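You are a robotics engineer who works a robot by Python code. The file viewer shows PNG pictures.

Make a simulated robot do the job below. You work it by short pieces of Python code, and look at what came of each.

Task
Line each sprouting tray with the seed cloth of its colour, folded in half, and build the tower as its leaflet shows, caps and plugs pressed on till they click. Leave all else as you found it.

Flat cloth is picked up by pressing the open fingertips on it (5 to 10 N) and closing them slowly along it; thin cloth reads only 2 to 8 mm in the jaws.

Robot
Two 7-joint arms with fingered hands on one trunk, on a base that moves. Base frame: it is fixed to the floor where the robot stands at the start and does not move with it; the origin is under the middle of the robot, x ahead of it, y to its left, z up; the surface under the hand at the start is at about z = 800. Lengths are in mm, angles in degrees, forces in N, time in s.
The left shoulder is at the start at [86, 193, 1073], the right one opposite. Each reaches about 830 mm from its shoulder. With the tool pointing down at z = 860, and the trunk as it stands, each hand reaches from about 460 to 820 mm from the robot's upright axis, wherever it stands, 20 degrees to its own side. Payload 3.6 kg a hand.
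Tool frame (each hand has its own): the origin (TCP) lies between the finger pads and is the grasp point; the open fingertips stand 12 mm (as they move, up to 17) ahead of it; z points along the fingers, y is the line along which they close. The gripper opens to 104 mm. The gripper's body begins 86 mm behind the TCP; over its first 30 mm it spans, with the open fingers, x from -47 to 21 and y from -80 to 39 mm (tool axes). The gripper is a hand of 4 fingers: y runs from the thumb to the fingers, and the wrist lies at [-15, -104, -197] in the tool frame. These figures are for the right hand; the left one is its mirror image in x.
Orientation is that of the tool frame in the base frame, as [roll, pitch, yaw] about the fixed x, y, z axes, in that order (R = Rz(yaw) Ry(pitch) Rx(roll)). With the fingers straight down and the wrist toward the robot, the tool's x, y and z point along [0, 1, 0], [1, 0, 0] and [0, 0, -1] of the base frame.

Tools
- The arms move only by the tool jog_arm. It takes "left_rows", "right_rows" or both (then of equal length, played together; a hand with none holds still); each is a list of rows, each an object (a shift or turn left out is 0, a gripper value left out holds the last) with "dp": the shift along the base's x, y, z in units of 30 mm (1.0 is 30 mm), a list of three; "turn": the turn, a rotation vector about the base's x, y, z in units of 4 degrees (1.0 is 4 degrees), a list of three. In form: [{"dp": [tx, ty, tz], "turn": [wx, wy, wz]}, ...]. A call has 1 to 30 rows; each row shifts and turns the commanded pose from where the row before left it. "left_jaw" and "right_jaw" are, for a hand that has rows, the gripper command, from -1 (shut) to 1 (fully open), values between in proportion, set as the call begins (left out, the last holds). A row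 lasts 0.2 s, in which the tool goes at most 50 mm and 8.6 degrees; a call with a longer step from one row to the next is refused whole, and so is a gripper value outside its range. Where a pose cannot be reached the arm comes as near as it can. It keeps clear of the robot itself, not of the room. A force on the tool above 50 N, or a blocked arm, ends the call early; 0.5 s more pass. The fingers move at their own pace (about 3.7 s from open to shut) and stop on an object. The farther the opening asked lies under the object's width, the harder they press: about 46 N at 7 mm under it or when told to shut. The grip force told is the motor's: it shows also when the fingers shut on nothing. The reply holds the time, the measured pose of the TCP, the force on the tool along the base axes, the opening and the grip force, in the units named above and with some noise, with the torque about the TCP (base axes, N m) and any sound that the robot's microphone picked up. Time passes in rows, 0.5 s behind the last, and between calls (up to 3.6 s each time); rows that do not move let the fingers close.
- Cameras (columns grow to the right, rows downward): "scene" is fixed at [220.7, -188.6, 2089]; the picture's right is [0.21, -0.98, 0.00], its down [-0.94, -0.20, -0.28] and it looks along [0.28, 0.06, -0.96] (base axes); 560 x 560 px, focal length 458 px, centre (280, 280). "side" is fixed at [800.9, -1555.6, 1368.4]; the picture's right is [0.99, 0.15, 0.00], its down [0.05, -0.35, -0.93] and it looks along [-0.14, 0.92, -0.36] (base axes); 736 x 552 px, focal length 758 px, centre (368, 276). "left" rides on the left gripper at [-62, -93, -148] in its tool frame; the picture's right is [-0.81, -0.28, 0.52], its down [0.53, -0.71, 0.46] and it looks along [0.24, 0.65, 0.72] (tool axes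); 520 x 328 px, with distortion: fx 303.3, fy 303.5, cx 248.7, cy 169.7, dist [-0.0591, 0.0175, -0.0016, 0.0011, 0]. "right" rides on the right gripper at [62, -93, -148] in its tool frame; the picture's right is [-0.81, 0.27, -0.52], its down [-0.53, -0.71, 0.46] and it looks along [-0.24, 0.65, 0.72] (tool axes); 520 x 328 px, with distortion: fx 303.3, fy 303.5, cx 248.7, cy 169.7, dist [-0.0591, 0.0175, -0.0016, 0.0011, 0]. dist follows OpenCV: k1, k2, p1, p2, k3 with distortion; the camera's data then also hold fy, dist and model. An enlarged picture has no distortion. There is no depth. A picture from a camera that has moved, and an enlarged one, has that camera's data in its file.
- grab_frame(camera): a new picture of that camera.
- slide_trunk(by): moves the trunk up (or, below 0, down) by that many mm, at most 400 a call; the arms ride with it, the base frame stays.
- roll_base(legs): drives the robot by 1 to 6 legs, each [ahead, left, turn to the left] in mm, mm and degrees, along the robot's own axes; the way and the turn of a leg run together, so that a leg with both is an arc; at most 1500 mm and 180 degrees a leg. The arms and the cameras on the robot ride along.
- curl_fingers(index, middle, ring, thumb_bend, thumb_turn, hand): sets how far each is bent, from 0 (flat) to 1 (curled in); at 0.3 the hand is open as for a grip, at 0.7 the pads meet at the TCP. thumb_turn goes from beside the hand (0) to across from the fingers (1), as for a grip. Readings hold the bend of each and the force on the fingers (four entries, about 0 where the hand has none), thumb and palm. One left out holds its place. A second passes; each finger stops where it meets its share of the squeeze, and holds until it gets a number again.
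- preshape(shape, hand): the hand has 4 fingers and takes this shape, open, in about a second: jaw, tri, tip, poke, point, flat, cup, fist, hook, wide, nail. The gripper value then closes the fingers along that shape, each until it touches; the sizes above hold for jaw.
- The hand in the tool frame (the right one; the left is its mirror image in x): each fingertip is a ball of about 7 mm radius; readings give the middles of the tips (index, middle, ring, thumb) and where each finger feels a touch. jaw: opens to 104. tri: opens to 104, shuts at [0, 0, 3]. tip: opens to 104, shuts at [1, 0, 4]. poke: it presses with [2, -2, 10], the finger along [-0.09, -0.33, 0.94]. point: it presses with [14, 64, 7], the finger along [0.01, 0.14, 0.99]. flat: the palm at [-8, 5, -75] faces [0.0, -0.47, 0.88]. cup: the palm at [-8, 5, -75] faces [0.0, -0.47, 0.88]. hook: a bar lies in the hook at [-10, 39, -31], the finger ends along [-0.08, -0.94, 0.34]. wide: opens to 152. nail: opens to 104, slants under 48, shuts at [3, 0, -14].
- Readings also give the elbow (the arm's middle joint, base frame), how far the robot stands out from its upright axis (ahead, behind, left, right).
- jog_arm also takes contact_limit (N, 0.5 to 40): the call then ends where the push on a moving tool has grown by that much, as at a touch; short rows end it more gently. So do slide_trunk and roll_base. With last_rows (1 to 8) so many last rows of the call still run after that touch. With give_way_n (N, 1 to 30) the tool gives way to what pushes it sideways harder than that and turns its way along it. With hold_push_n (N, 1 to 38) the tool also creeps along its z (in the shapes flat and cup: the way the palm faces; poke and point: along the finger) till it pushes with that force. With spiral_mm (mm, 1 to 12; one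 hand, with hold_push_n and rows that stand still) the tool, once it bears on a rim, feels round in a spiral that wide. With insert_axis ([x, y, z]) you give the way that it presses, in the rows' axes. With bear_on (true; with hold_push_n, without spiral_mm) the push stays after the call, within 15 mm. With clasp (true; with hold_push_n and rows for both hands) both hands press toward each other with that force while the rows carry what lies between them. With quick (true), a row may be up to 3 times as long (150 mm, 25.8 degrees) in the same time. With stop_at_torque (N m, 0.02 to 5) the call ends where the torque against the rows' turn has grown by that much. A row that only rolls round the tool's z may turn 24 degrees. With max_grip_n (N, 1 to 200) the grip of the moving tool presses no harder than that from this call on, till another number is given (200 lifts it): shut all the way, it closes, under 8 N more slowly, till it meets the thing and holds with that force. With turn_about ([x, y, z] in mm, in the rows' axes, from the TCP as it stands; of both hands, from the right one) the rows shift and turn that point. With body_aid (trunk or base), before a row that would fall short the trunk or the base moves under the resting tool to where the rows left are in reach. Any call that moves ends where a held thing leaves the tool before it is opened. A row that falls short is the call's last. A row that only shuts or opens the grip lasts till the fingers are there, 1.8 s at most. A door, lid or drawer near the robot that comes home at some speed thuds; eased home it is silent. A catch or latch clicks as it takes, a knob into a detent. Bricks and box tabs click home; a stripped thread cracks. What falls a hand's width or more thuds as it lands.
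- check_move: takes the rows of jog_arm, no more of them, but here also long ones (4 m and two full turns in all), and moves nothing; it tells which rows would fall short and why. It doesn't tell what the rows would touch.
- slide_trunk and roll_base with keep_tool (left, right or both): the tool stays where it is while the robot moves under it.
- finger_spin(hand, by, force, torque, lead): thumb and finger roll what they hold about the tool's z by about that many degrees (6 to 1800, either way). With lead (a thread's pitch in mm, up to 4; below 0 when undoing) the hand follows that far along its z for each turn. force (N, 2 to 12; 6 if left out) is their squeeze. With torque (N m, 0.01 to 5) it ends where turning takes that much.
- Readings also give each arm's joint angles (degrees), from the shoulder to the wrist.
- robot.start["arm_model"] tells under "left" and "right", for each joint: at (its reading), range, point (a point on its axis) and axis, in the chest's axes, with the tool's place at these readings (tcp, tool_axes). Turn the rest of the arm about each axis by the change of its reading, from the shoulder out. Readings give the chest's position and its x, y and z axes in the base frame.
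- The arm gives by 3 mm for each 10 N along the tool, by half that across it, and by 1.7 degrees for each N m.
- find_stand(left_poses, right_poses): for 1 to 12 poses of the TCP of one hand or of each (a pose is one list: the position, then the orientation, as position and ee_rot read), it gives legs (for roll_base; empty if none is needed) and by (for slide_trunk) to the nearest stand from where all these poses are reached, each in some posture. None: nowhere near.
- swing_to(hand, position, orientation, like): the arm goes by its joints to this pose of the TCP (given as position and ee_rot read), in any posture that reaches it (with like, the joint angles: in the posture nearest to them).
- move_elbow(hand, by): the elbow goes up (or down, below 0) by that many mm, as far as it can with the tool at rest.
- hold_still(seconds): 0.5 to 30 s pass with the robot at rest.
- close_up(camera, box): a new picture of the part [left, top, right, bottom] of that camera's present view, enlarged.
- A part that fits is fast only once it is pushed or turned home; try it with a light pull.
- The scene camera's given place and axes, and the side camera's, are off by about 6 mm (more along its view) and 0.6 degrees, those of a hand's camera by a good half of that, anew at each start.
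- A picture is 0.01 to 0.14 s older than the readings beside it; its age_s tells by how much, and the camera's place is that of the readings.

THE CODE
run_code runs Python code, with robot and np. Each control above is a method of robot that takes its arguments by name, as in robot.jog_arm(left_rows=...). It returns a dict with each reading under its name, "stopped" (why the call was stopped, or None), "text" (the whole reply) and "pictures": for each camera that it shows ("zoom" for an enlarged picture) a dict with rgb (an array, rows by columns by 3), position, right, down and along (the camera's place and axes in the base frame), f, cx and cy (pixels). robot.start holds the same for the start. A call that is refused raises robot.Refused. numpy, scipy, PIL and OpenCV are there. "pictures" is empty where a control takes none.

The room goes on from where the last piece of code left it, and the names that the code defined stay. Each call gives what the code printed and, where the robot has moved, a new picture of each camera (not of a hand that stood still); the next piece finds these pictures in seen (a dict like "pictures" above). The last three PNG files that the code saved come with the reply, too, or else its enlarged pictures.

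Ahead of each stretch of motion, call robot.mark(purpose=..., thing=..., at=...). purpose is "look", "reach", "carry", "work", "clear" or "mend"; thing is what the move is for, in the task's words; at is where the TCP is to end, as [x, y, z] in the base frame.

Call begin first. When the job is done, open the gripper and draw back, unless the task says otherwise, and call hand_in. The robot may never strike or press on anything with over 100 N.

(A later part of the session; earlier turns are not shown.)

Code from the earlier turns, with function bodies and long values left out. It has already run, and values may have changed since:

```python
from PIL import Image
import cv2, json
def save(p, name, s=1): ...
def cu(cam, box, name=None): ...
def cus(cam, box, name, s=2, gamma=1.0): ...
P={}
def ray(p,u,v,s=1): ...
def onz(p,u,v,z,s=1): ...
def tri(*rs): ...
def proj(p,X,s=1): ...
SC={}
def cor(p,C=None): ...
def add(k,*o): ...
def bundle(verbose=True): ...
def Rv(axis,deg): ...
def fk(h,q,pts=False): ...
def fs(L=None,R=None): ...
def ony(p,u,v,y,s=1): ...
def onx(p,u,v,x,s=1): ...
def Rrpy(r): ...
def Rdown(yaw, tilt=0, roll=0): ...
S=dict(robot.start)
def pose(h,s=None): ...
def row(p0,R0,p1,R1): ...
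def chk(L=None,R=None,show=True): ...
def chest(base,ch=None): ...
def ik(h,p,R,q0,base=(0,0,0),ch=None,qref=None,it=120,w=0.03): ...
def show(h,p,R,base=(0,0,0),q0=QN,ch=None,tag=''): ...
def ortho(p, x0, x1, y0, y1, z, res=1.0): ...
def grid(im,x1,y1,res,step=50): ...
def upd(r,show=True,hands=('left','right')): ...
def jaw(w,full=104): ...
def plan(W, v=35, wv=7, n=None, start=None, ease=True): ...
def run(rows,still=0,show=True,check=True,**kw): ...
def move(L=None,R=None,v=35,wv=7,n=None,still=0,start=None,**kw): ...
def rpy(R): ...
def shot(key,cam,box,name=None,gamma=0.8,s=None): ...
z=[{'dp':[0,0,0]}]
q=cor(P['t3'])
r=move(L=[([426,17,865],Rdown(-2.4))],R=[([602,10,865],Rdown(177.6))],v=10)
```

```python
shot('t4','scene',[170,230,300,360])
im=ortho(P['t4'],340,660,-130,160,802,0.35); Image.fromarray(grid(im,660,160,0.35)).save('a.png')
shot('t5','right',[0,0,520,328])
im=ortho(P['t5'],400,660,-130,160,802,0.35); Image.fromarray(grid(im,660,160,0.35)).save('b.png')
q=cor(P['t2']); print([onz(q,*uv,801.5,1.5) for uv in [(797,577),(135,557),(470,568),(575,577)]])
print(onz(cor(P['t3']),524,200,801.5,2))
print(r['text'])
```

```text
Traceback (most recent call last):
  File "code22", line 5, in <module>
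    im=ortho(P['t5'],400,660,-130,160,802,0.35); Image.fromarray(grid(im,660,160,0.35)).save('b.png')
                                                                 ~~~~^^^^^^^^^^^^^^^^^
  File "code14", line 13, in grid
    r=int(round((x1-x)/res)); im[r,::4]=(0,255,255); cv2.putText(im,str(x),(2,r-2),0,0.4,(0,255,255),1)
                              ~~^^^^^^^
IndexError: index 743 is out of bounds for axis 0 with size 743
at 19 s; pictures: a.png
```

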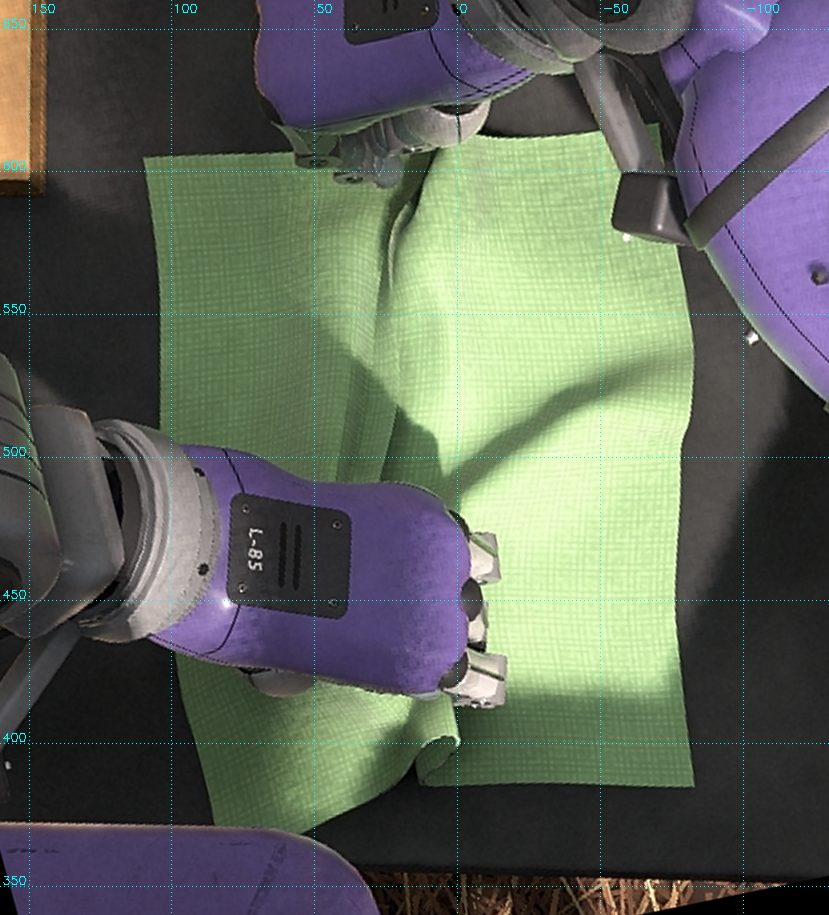

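```python
def grid(im,x1,y1,res,step=50):
    im=im.copy(); H,W=im.shape[:2]
    for x in range(int(np.floor(x1/step))*step,int(x1-H*res),-step):
        r=min(H-1,int(round((x1-x)/res))); im[r,::4]=(0,255,255); cv2.putText(im,str(x),(2,r-2),0,0.4,(0,255,255),1)
    for y in range(int(np.floor(y1/step))*step,int(y1-W*res),-step):
        c=min(W-1,int(round((y1-y)/res))); im[::4,c]=(0,255,255); cv2.putText(im,str(y),(c+2,12),0,0.4,(0,255,255),1)
    return im
robot.mark(purpose='mend',thing='green seed cloth',at=[570,16,813])
r=move(R=[([592,12,836],Rdown(177.6)),([572,16,834],Rdown(177.6)),([570,16,816],Rdown(177.6))],v=8,right_jaw=jaw(42))
r=upd(robot.jog_arm(right_rows=z*6,hold_push_n=5),hands=['right'])
print(S['right_fingertips'])
shot('t3','right',[60,60,380,328],'c.png')
```

```text
right [570.1  15.8 815.6] [-179.9   -0.2  177.8] F [ 0.  -0.1  0.2] T [0.0, 0.0, 0.0] w 41.1 g 0.1 ff [0.0, 0.0, 0.1, 0.0, 0.1, 0.1] q [100, 20, -60, 76, 86, -75, -42] elb [367.0, -276.0, 962.0]
t 20.8 base [1.8, 2.0, -0.0] chest [69.7, 0.0, 1084.1] stopped None
  >> right joints allow a turn about the tool's z of [70.0, -50.0]
right [570.3  16.4 812.6] [-179.9   -0.1  177.8] F [-0.7 -0.6  5.6] T [-0.06, -0.06, -0.03] w 41.8 g 0.0 ff [0.0, 0.2, 0.0, 0.0, 0.0, 0.0] q [100, 20, -60, 76, 86, -75, -42] elb [367.0, -275.0, 960.0]
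t 22.2 base [1.8, 2.0, -0.0] chest [69.3, 0.0, 1084.1] stopped None
  >> left_mean force [0.1, 0.22, 0.01]
  >> right_mean force [-0.42, -0.43, 3.21]
  >> right joints allow a turn about the tool's z of [70.0, -50.0]
[[6.8, 28.3, 3.7], [-12.0, 27.8, 4.1], [-27.2, 29.4, 0.1], [-0.6, -29.6, 3.2]]
at 22 s; pictures: scene, right, side, c.png
```

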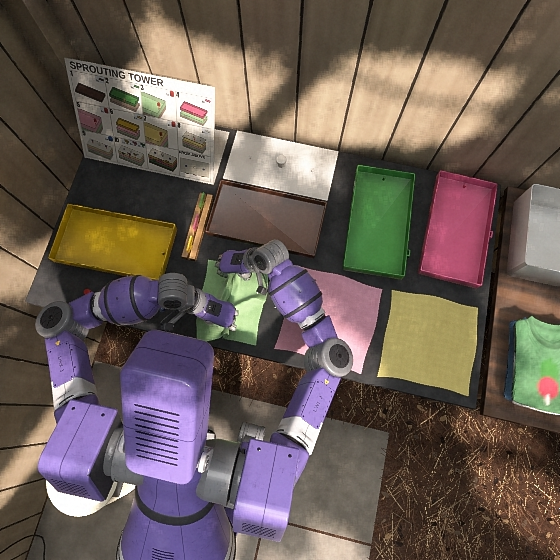

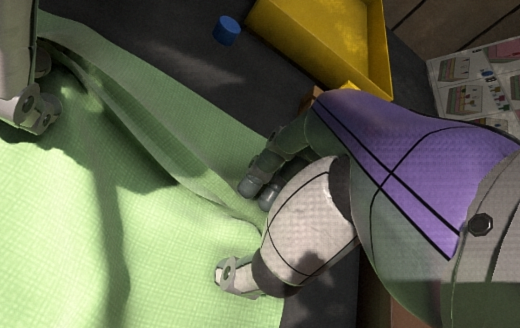

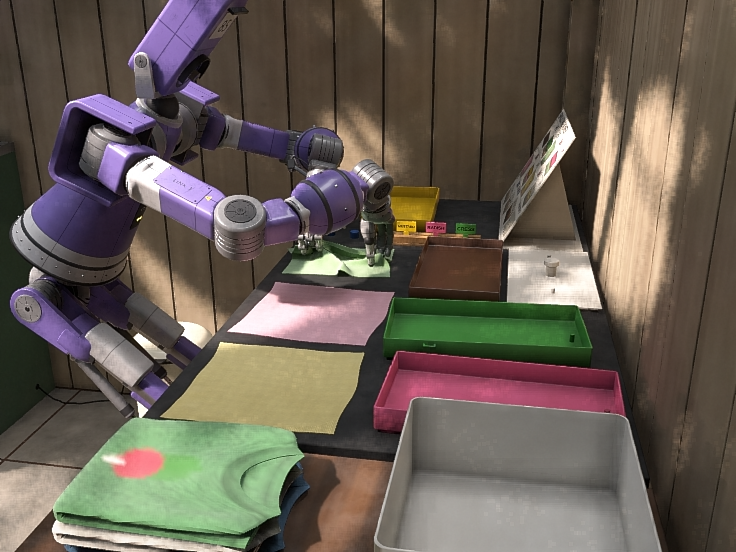

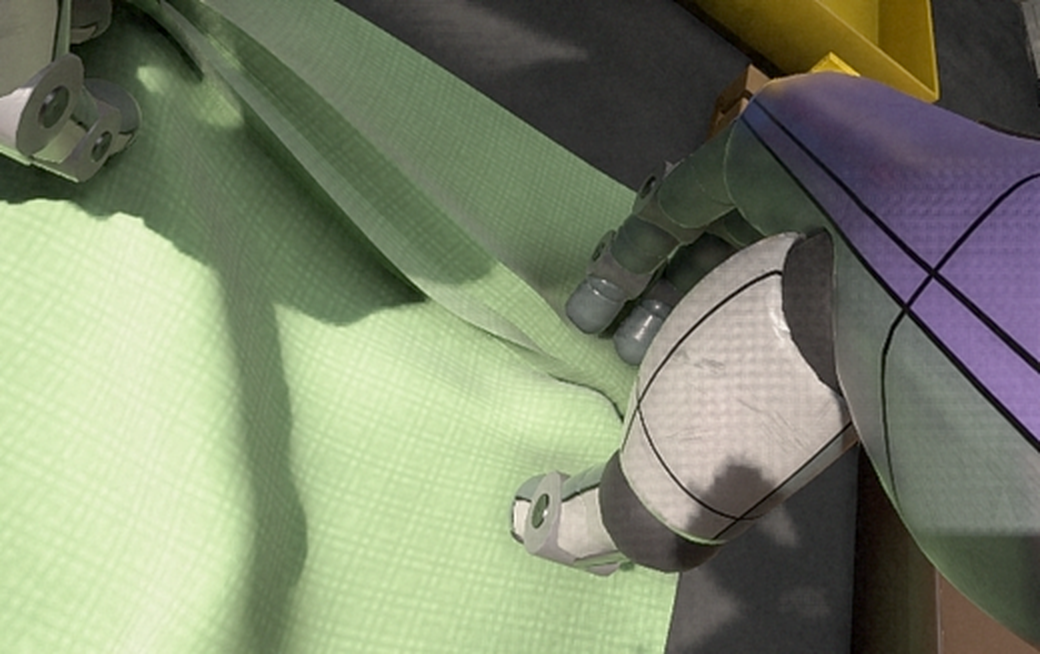

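```python
robot.mark(purpose='mend',thing='green seed cloth',at=[588,12,812])
r=upd(robot.jog_arm(right_rows=[{'dp':[1.5/30,-0.35/30,0]}]*12+z*1,hold_push_n=5,right_jaw=jaw(96)),hands=['right','left'])
print(S['right_fingertips'])
shot('t3','right',[0,0,520,328],'c.png')
shot('t4','scene',[170,230,300,360])
im=ortho(P['t4'],340,660,-130,160,802,0.35); Image.fromarray(grid(im,660,160,0.35)).save('a.png')
shot('t2','side',[260,190,440,310],'b.png')
```

```text
right [586.4  13.5 812.4] [179.8  -0.3 178.1] F [-2.9  0.   4. ] T [0.14, -0.05, 0.06] w 89.8 g 1.5 ff [0.1, 0.0, 0.1, 0.0, 0.0, 0.0] q [101, 18, -60, 69, 87, -76, -46] elb [371.0, -265.0, 965.0]
left [423.6  17.  829.5] [179.8   0.2  -2.7] F [0.3 0.3 0. ] T [-0.02, -0.01, 0.01] w 4.6 g 46.6 ff [0.0, 0.1, 0.0, 0.1, 0.0, 0.1] q [99, 41, -68, 116, 90, -68, -24] elb [320.0, 377.0, 974.0]
t 25.1 base [1.8, 2.0, -0.0] chest [69.3, 0.0, 1084.1] stopped None
  >> right joints allow a turn about the tool's z of [100.0, -40.0]
[[5.2, 52.5, 4.0], [-10.0, 54.7, 3.5], [-26.6, 49.8, 0.8], [0.9, -47.1, 3.7]]
at 25 s; pictures: scene, right, side, c.png, a.png, b.png
```

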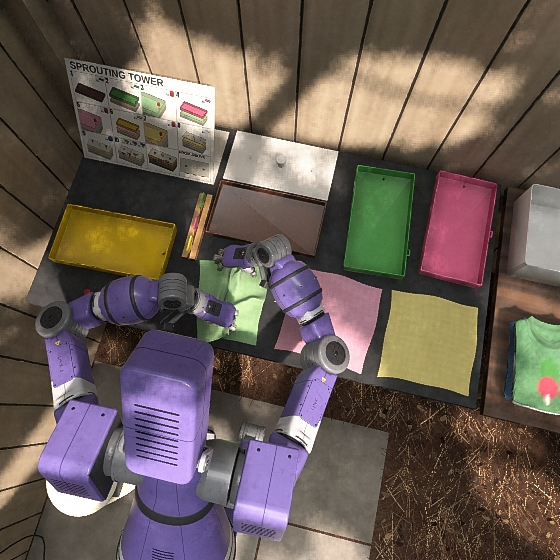

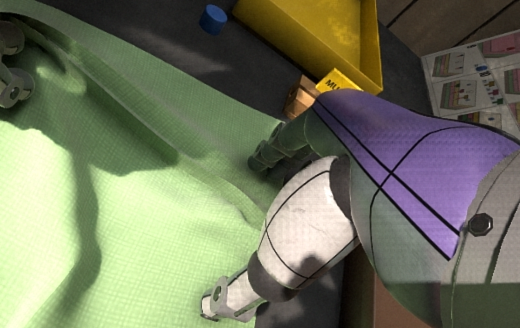

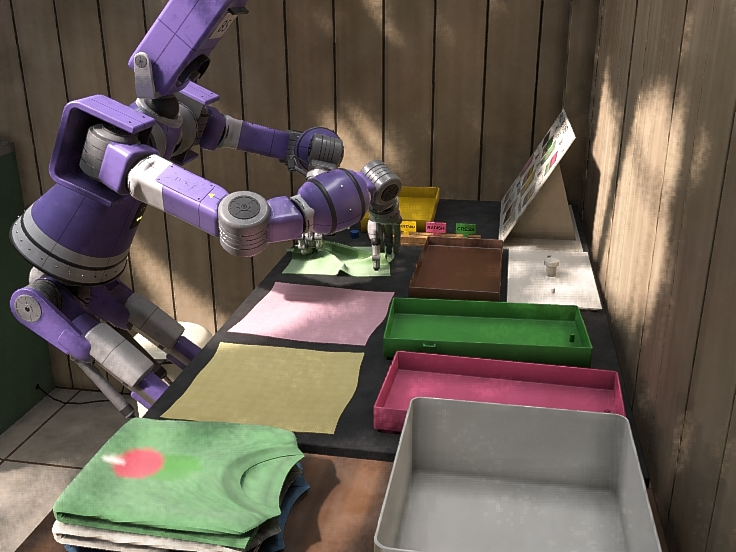

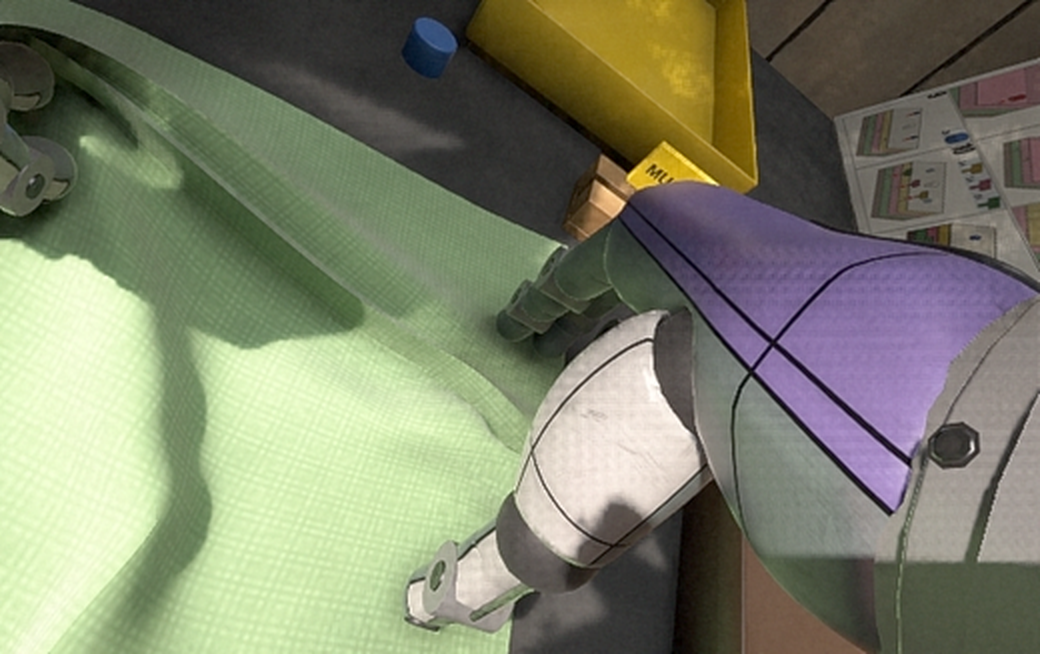

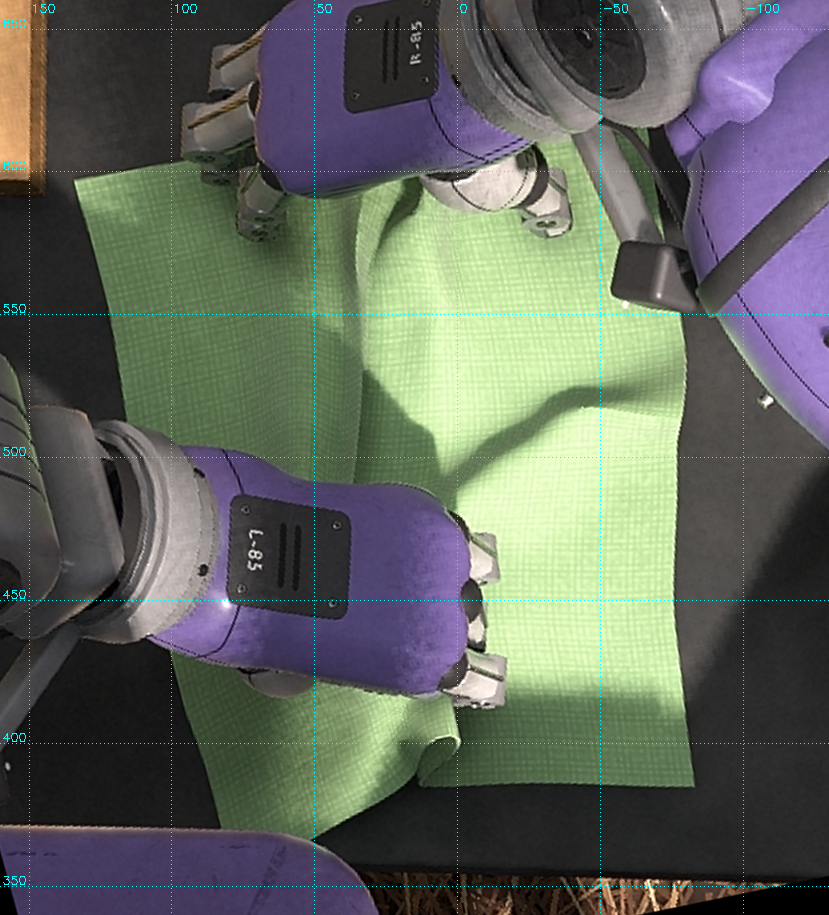

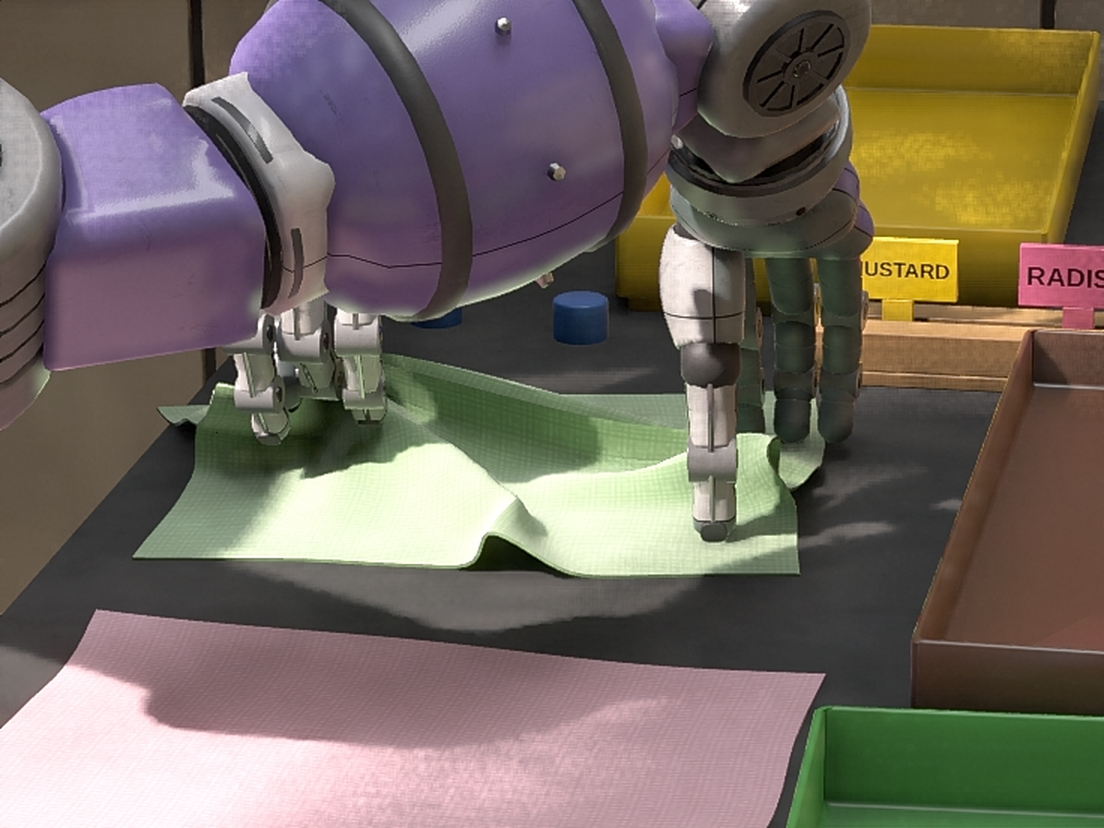

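```python
robot.mark(purpose='mend',thing='green seed cloth',at=[572,27,813])
r=move(R=[([585,14,826],Rdown(177.6)),([574,27,830],Rdown(177.6))],v=7,show=False)
r=move(R=[([572,27,828],Rdown(177.6)),([572,27,815],Rdown(177.6))],n=12,right_jaw=jaw(34),start={'right':pose('right')},show=False) if False else robot.jog_arm(right_rows=z*8+[{'dp':[-0.5/30,0,-4/30]}]*3+[{'dp':[0,0,-3/30]}],right_jaw=jaw(34))
upd(r,hands=['right'])
r=upd(robot.jog_arm(right_rows=z*5,hold_push_n=4),hands=['right'])
print(S['right_fingertips'])
shot('t3','right',[60,60,380,328],'c.png')
```

```text
right [574.4  25.7 812.7] [-179.8    0.1  177.2] F [-0.1 -0.3  1.1] T [-0.01, 0.0, 0.01] w 33.9 g 0.2 ff [0.0, 0.0, 0.0, 0.0, 0.0, 0.0] q [100, 18, -60, 74, 85, -75, -42] elb [368.9, -266.0, 960.0]
t 30.7 base [1.8, 2.0, -0.0] chest [69.7, 0.0, 1084.1] stopped None
  >> right joints allow a turn about the tool's z of [70.0, -50.0]
right [574.3  25.9 812.5] [-179.9    0.2  177.2] F [-0.6 -0.8  4.2] T [0.0, -0.03, -0.01] w 34.2 g 0.0 ff [0.0, 0.1, 0.0, 0.1, 0.0, 0.0] q [100, 18, -60, 74, 85, -75, -42] elb [368.9, -266.0, 960.0]
t 31.9 base [1.8, 2.0, -0.0] chest [69.4, 0.0, 1084.1] stopped None
  >> left_mean force [0.08, 0.23, 0.0]
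  >> right_mean force [-0.42, -0.66, 3.72]
  >> right joints allow a turn about the tool's z of [70.0, -50.0]
[[5.9, 24.3, 3.9], [-10.3, 24.3, 2.8], [-26.0, 24.7, 1.5], [0.1, -25.1, 3.1]]
at 32 s; pictures: scene, right, side, c.png
```

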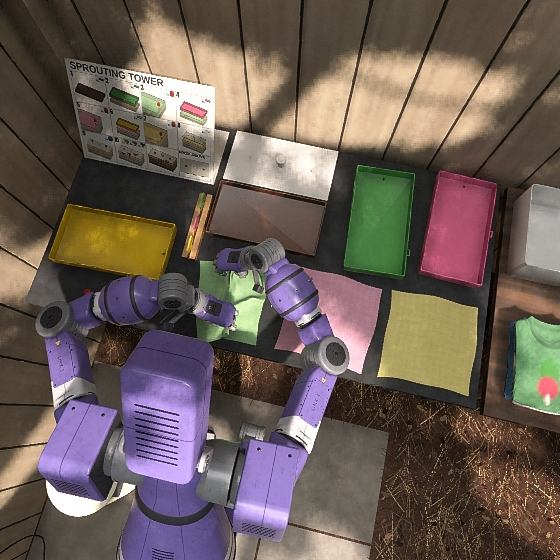

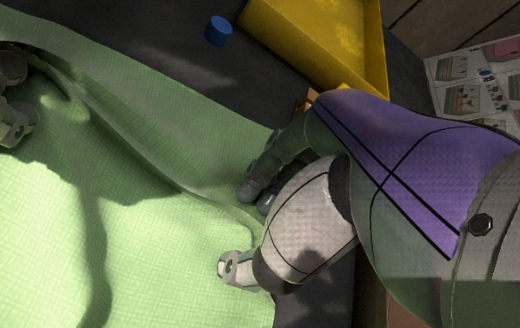

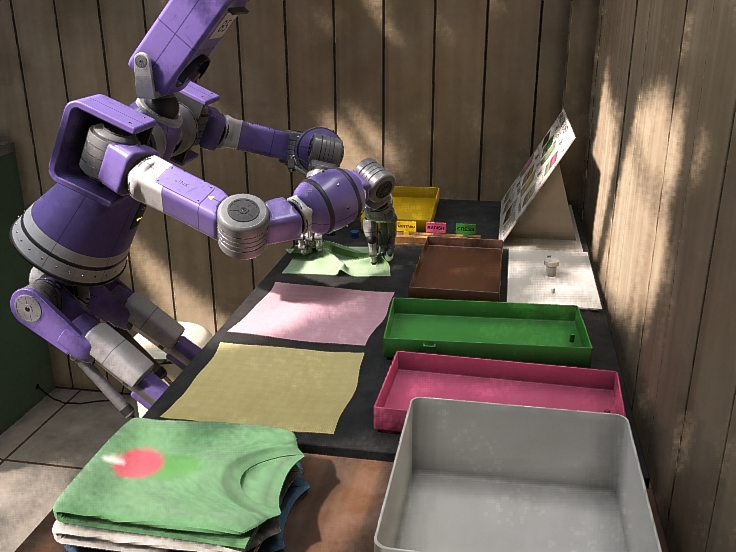

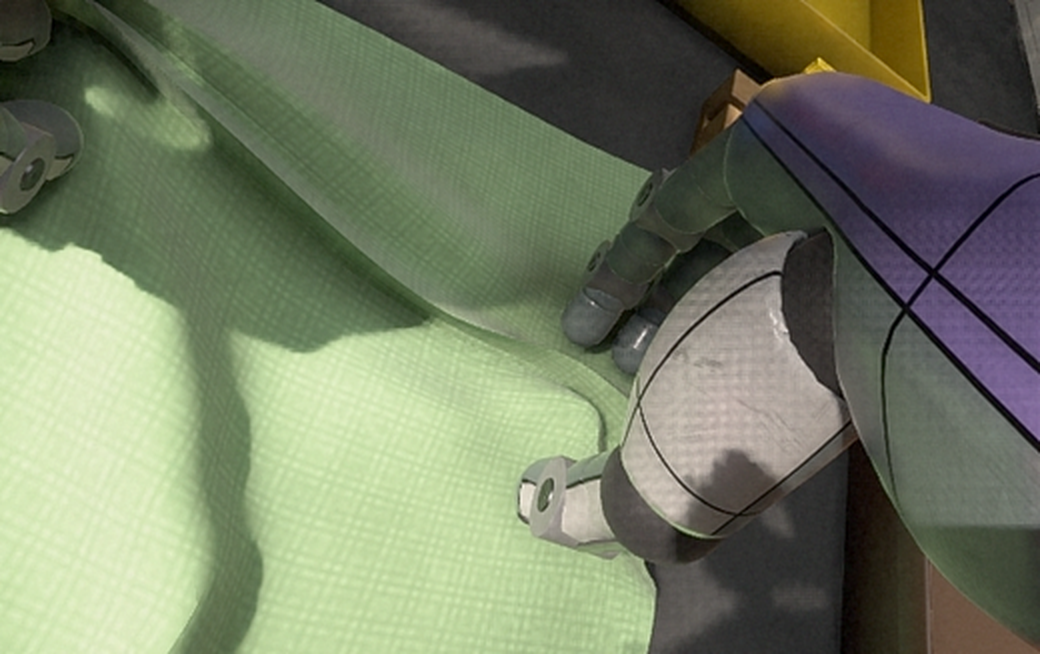

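```python
r=upd(robot.jog_arm(right_rows=z*10,hold_push_n=4,right_jaw=jaw(1),max_grip_n=14),hands=['right'])
print(S['right_fingertips'],S['right_bend'],S['left_bend'])
shot('t3','right',[60,60,380,328],'c.png'); shot('t2','side',[260,190,440,310],'b.png')
```

```text
right [573.2  26.2 813.1] [-179.9    0.   177.3] F [-2.9 -0.9  3.6] T [0.03, 0.03, -0.01] w 0.0 g 13.9 ff [0.0, 0.0, 0.1, 0.0, 0.0, 0.0] q [100, 18, -60, 74, 85, -75, -41] elb [368.9, -266.0, 960.0]
t 35.7 base [1.8, 2.0, -0.0] chest [69.3, -0.1, 1084.1] stopped None
  >> left_mean force [0.57, 0.17, -0.05]
  >> right_mean force [-2.65, -0.78, 3.68]
  >> right joints allow a turn about the tool's z of [70.0, -50.0]
[[3.7, 6.7, 5.1], [-10.7, 7.3, 3.6], [-26.8, 0.0, 0.9], [-1.0, -8.0, 3.5]] [0.68, 0.7, 0.72, 0.7, 1.0] [0.6, 0.76, 0.7, 0.8, 1.0]
at 36 s; pictures: scene, right, side, c.png, b.png
```

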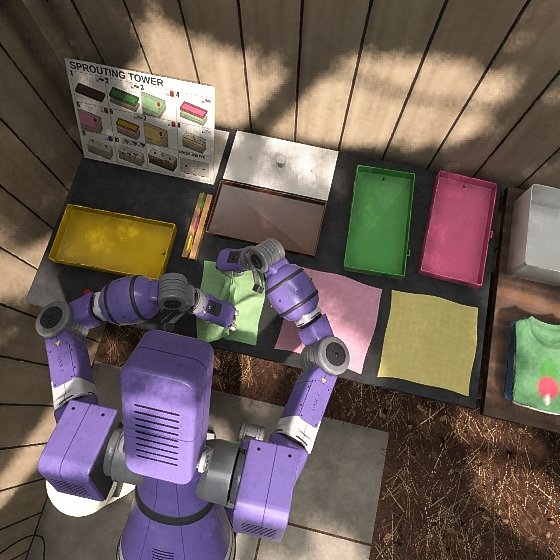

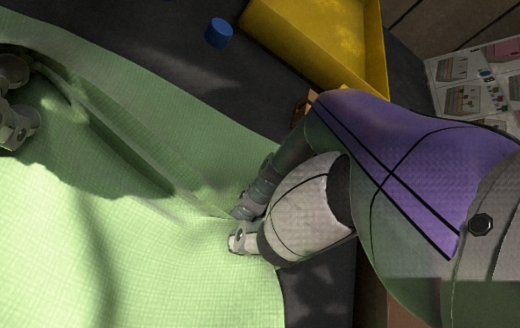

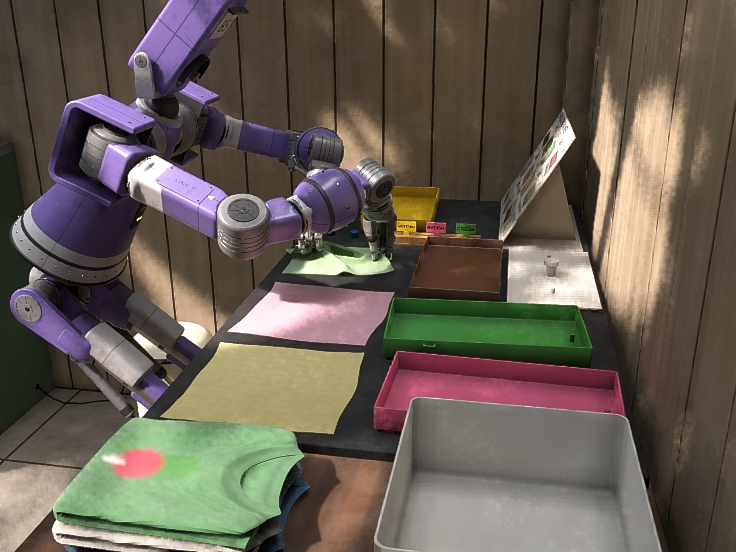

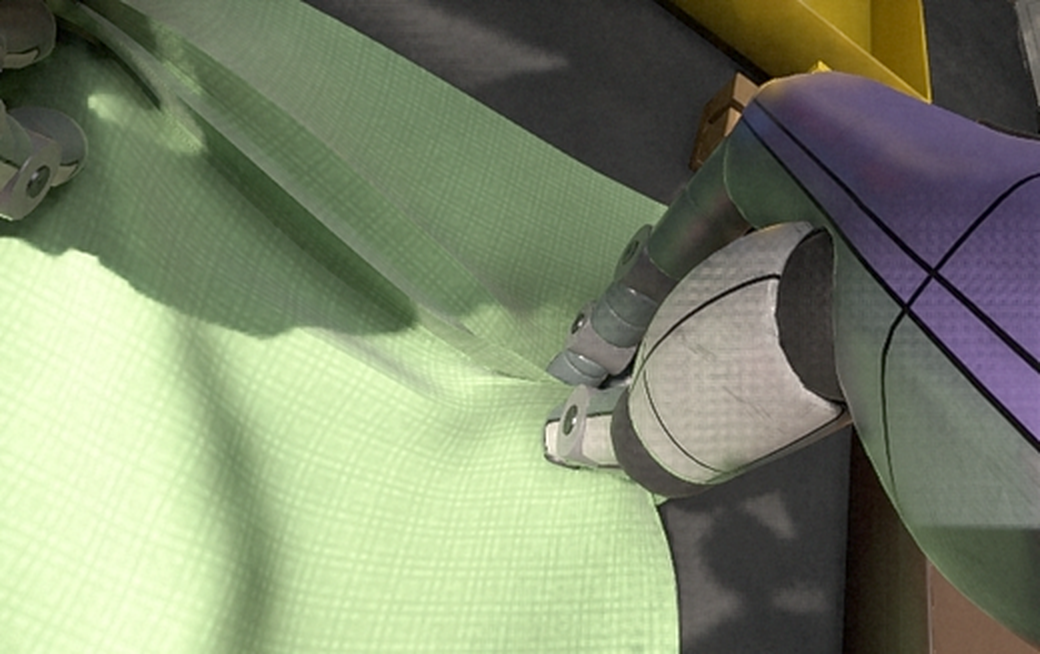

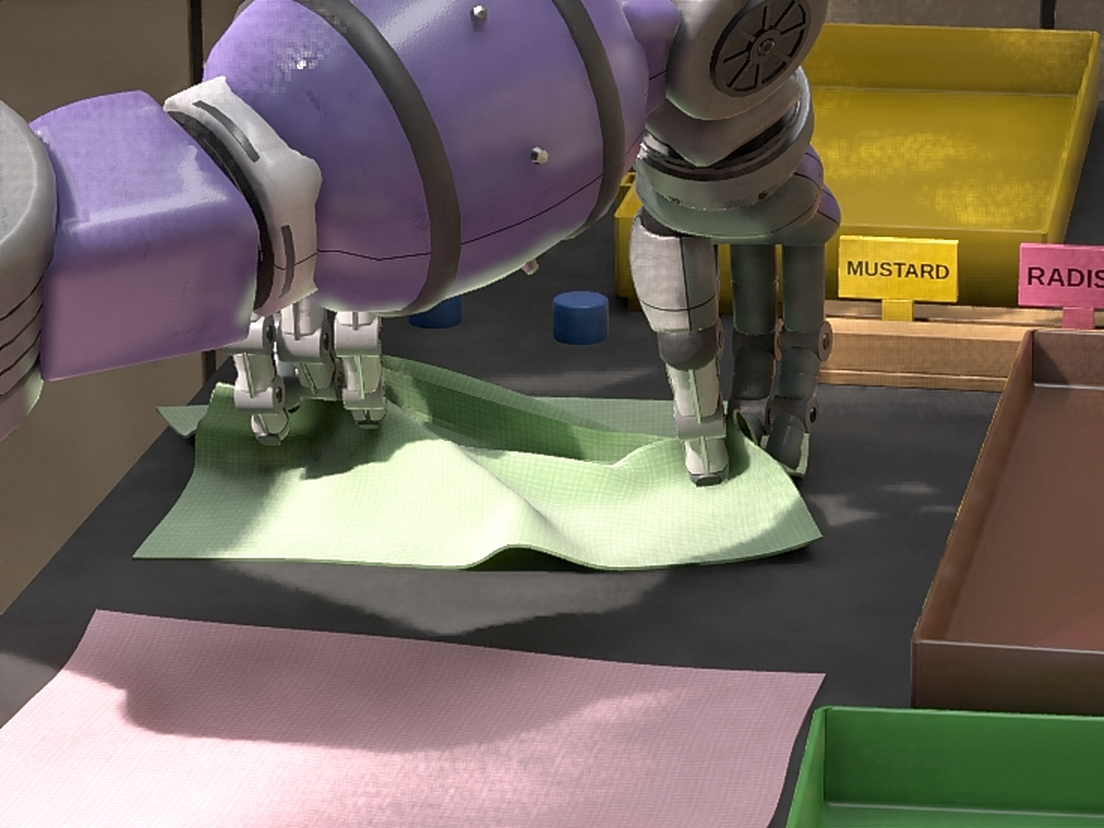

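```python
robot.mark(purpose='carry',thing='green seed cloth',at=[570,22,930])
r=move(L=[([424,14,834],Rdown(-2.7)),([425,20,880],Rdown(-2.7)),([425,26,930],Rdown(-2.7))],R=[([570,24,832],Rdown(177.3)),([570,14,880],Rdown(177.3)),([570,8,930],Rdown(177.3))],v=10)
print(S['left_fingertips'],S['right_fingertips'])
shot('t','left',[0,0,520,328],'a.png'); shot('t2','side',[250,150,450,300],'b.png');shot('t3','right',[0,0,520,328],'c.png')
```

```text
left [425.   25.9 930.4] [179.8   0.3  -2.7] F [ 0.4 -0.3  0. ] T [0.04, -0.01, -0.02] w 4.6 g 45.6 ff [0.1, 0.0, 0.0, 0.1, 0.1, 0.0] q [109, 40, -61, 116, 100, -77, -20] elb [335.0, 375.0, 1019.0]
right [571.    7.9 927.5] [-179.9    0.1  177.2] F [-0.7 -0.4  0.1] T [0.07, -0.01, -0.02] w 0.0 g 13.9 ff [0.1, 0.0, 0.0, 0.0, 0.0, 0.1] q [109, 20, -54, 77, 90, -86, -35] elb [382.0, -275.0, 1012.0]
t 39.3 base [1.8, 2.0, -0.0] chest [69.7, 0.0, 1084.1] stopped None
  >> left joints allow a turn about the tool's z of [130.0, -200.0]
  >> right joints allow a turn about the tool's z of [80.0, -60.0]
[[-5.3, 20.4, 3.9], [10.2, -8.9, -4.4], [27.7, 6.2, -0.1], [-4.0, 12.0, -5.8]] [[3.7, 6.7, 5.1], [-10.7, 7.3, 3.6], [-26.8, 0.0, 0.9], [-1.0, -8.0, 3.5]]
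at 40 s; pictures: scene, right, left, side, a.png, b.png, c.png
```

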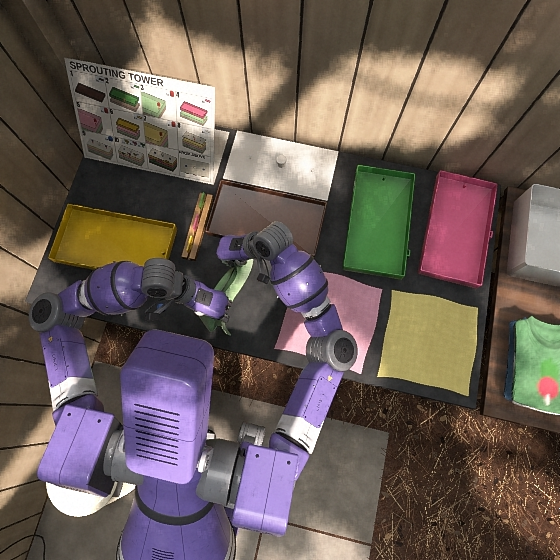

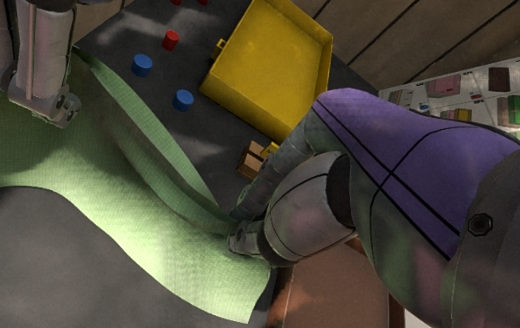

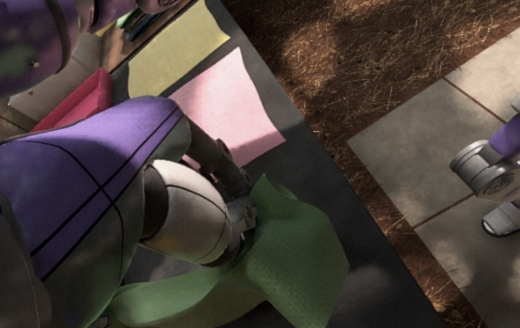

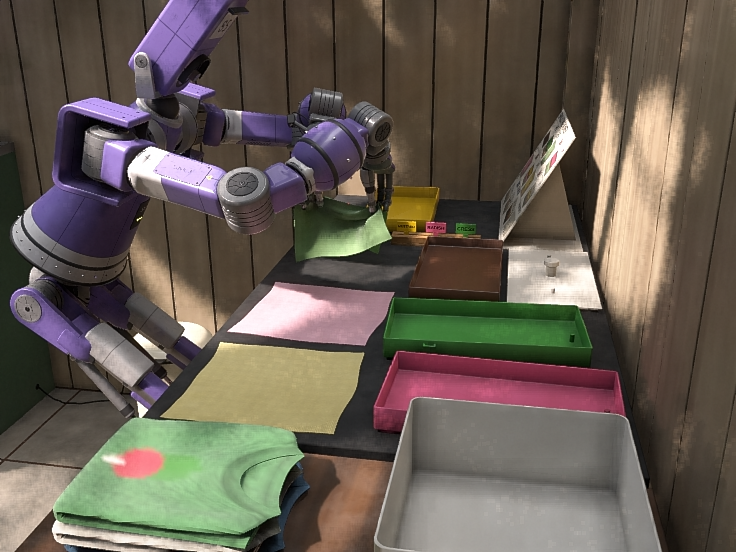

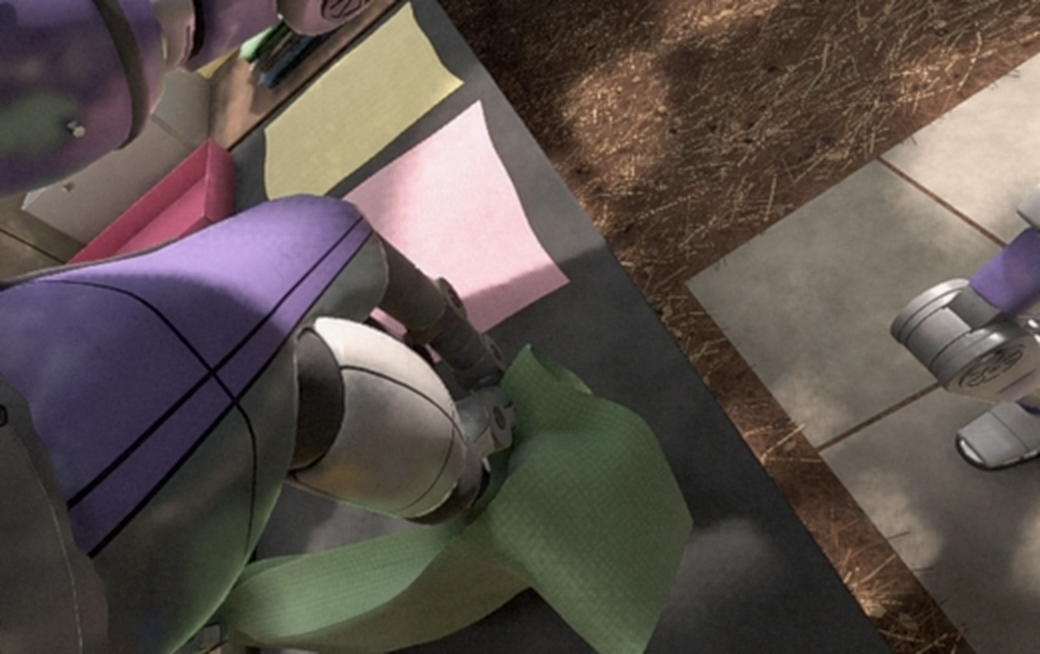

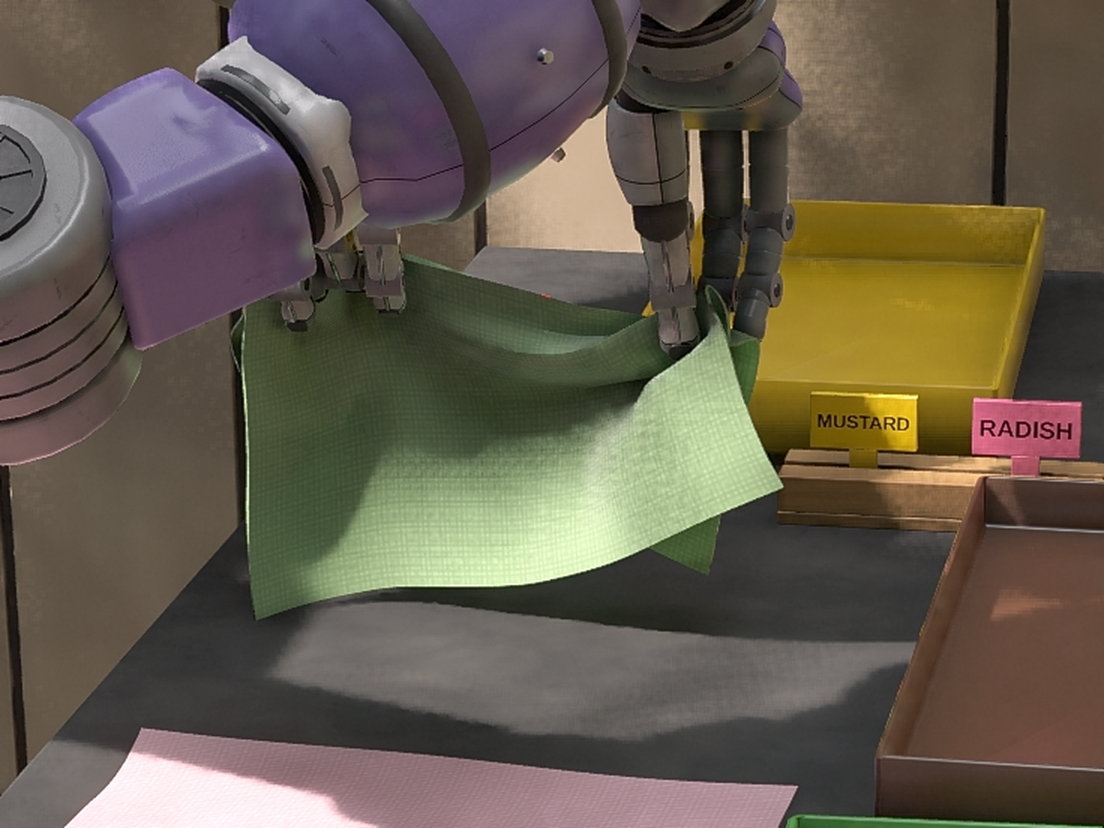

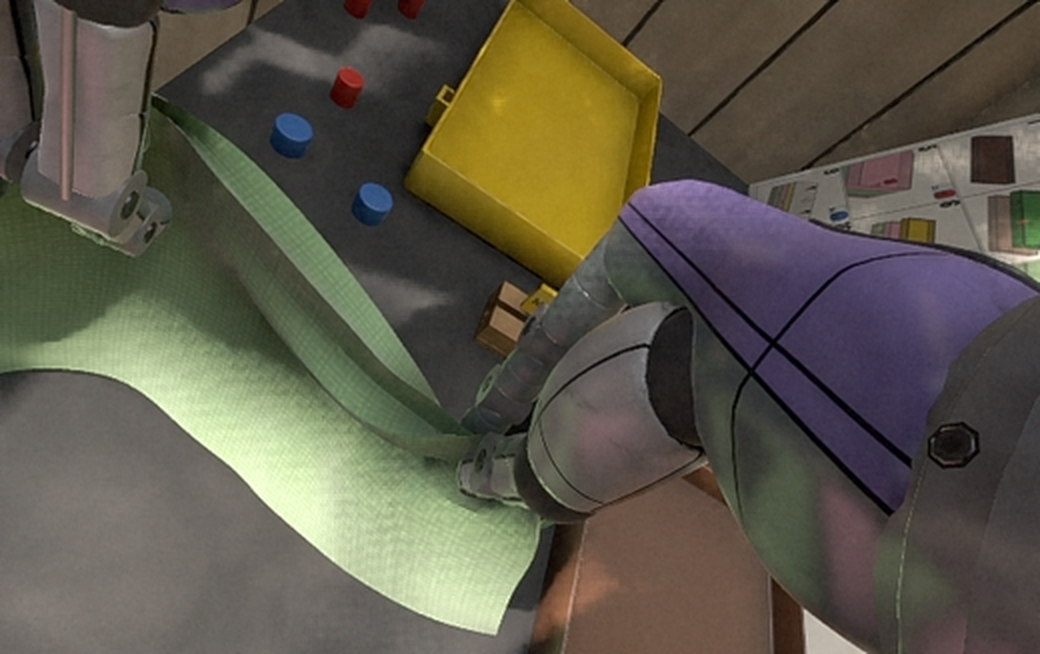

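```python
shot('t4','scene',[180,230,290,340],'a.png')
print(tri(ray(cor(P['t2']),783,488,1.5),ray(cor(P['t3']),497,635,2)))
for y in (10,20,30,40): print(y,ony(cor(P['t2']),710,573,y,1.5),ony(cor(P['t2']),256,619,y-20,1.5))
shot('t5','side',[345,180,405,255],'b.png')
shot('t6','right',[170,170,300,328],'c.png')
```

```text
(array([614.9, -28.2, 872.6]), array([0.3, 0.3]))
10 [580.9  10.  823.1] [399.  -10.  801.2]
20 [579.5  20.  819.7] [396.4   0.  797.5]
30 [578.1  30.  816.2] [393.8  10.  793.9]
40 [576.7  40.  812.7] [391.2  20.  790.2]
at 40 s; pictures: a.png, b.png, c.png
```

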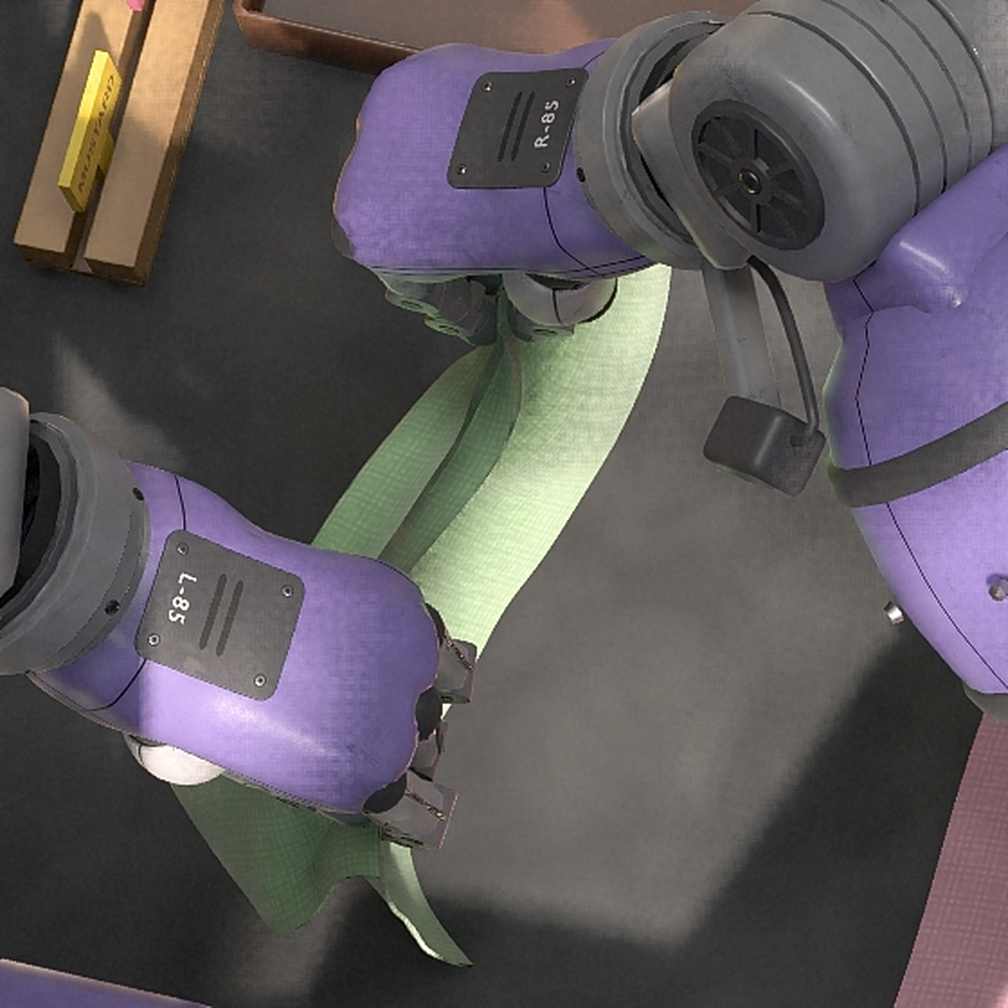

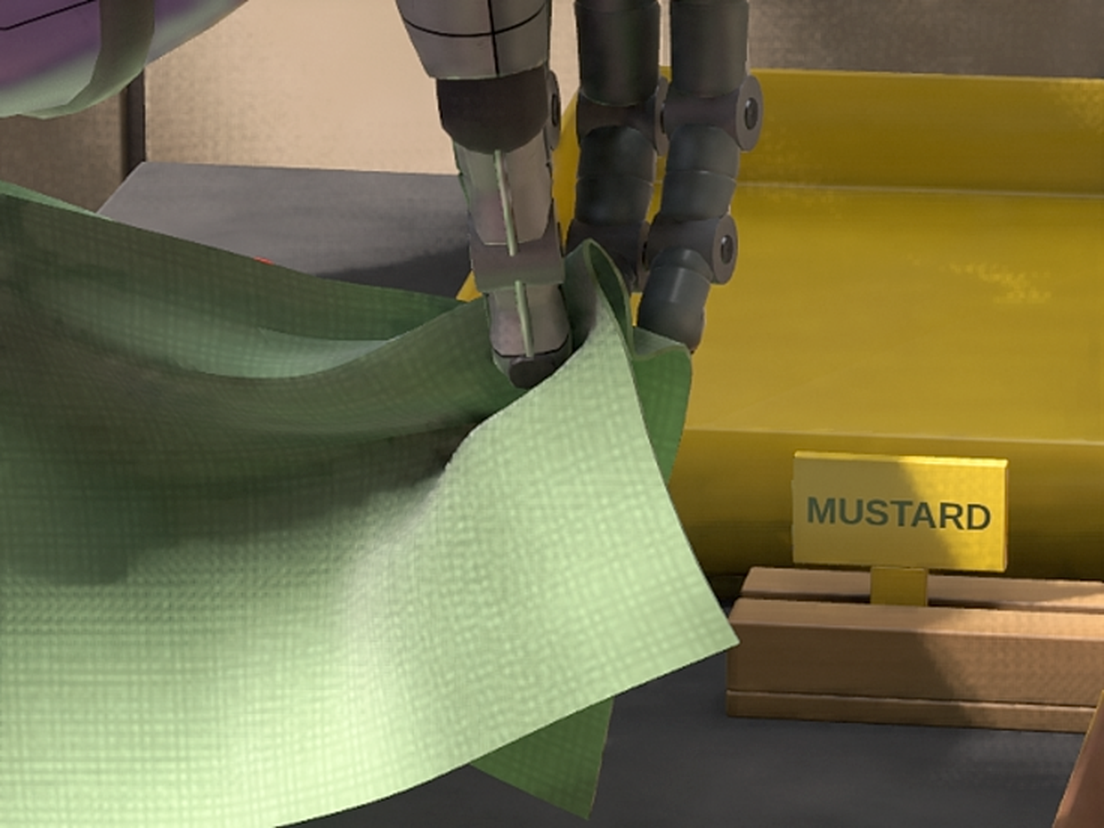

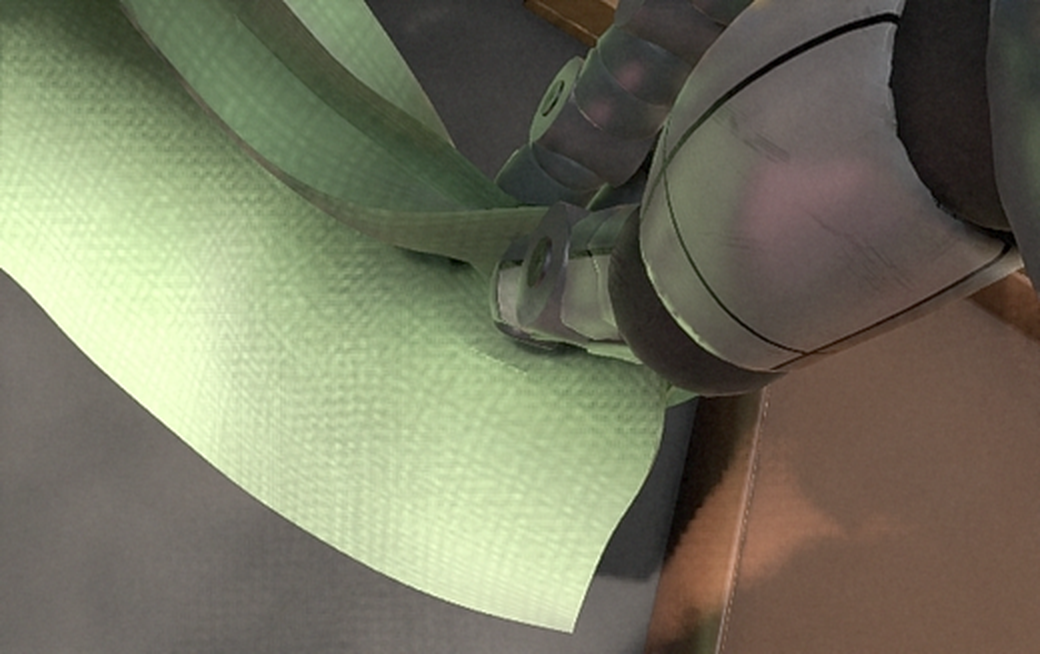

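```python
robot.mark(purpose='mend',thing='green seed cloth',at=[570,-95,822])
r=move(L=[([425,70,935],Rdown(-2.7)),([425,40,900],Rdown(-2.7)),([425,-20,858],Rdown(-2.7)),([425,-75,826],Rdown(-2.7))],
       R=[([571,55,932],Rdown(177.3)),([571,25,898],Rdown(177.3)),([571,-38,856],Rdown(177.3)),([571,-93,824],Rdown(177.3))],v=12)
shot('t','left',[0,0,520,328]); shot('t2','side',[250,190,450,320],'b.png');shot('t3','right',[0,0,520,328],'c.png')
shot('t4','scene',[180,230,310,360])
im=ortho(P['t4'],340,660,-150,140,802,0.35); Image.fromarray(grid(im,660,140,0.35)).save('a.png')
```

```text
left [425.  -74.7 826.1] [179.9  -0.2  -2.7] F [ 0.4 -0.2  0.2] T [0.04, 0.0, -0.02] w 4.6 g 46.0 ff [0.0, 0.1, 0.0, 0.0, 0.0, 0.0] q [101, 25, -72, 109, 81, -67, -15] elb [360.0, 300.0, 966.0]
right [570.6 -93.7 824. ] [-179.9    0.1  177.2] F [-0.3  0.1  0.2] T [0.0, 0.02, 0.01] w 0.0 g 13.5 ff [0.1, 0.0, 0.1, 0.0, 0.0, 0.0] q [97, 33, -54, 80, 92, -80, -50] elb [337.0, -344.0, 963.0]
t 45.0 base [1.8, 2.0, -0.0] chest [69.6, 0.0, 1084.2] stopped None
  >> left joints allow a turn about the tool's z of [130.0, -160.0]
  >> right joints allow a turn about the tool's z of [80.0, -80.0]
at 45 s; pictures: scene, right, left, side, b.png, c.png, a.png
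```

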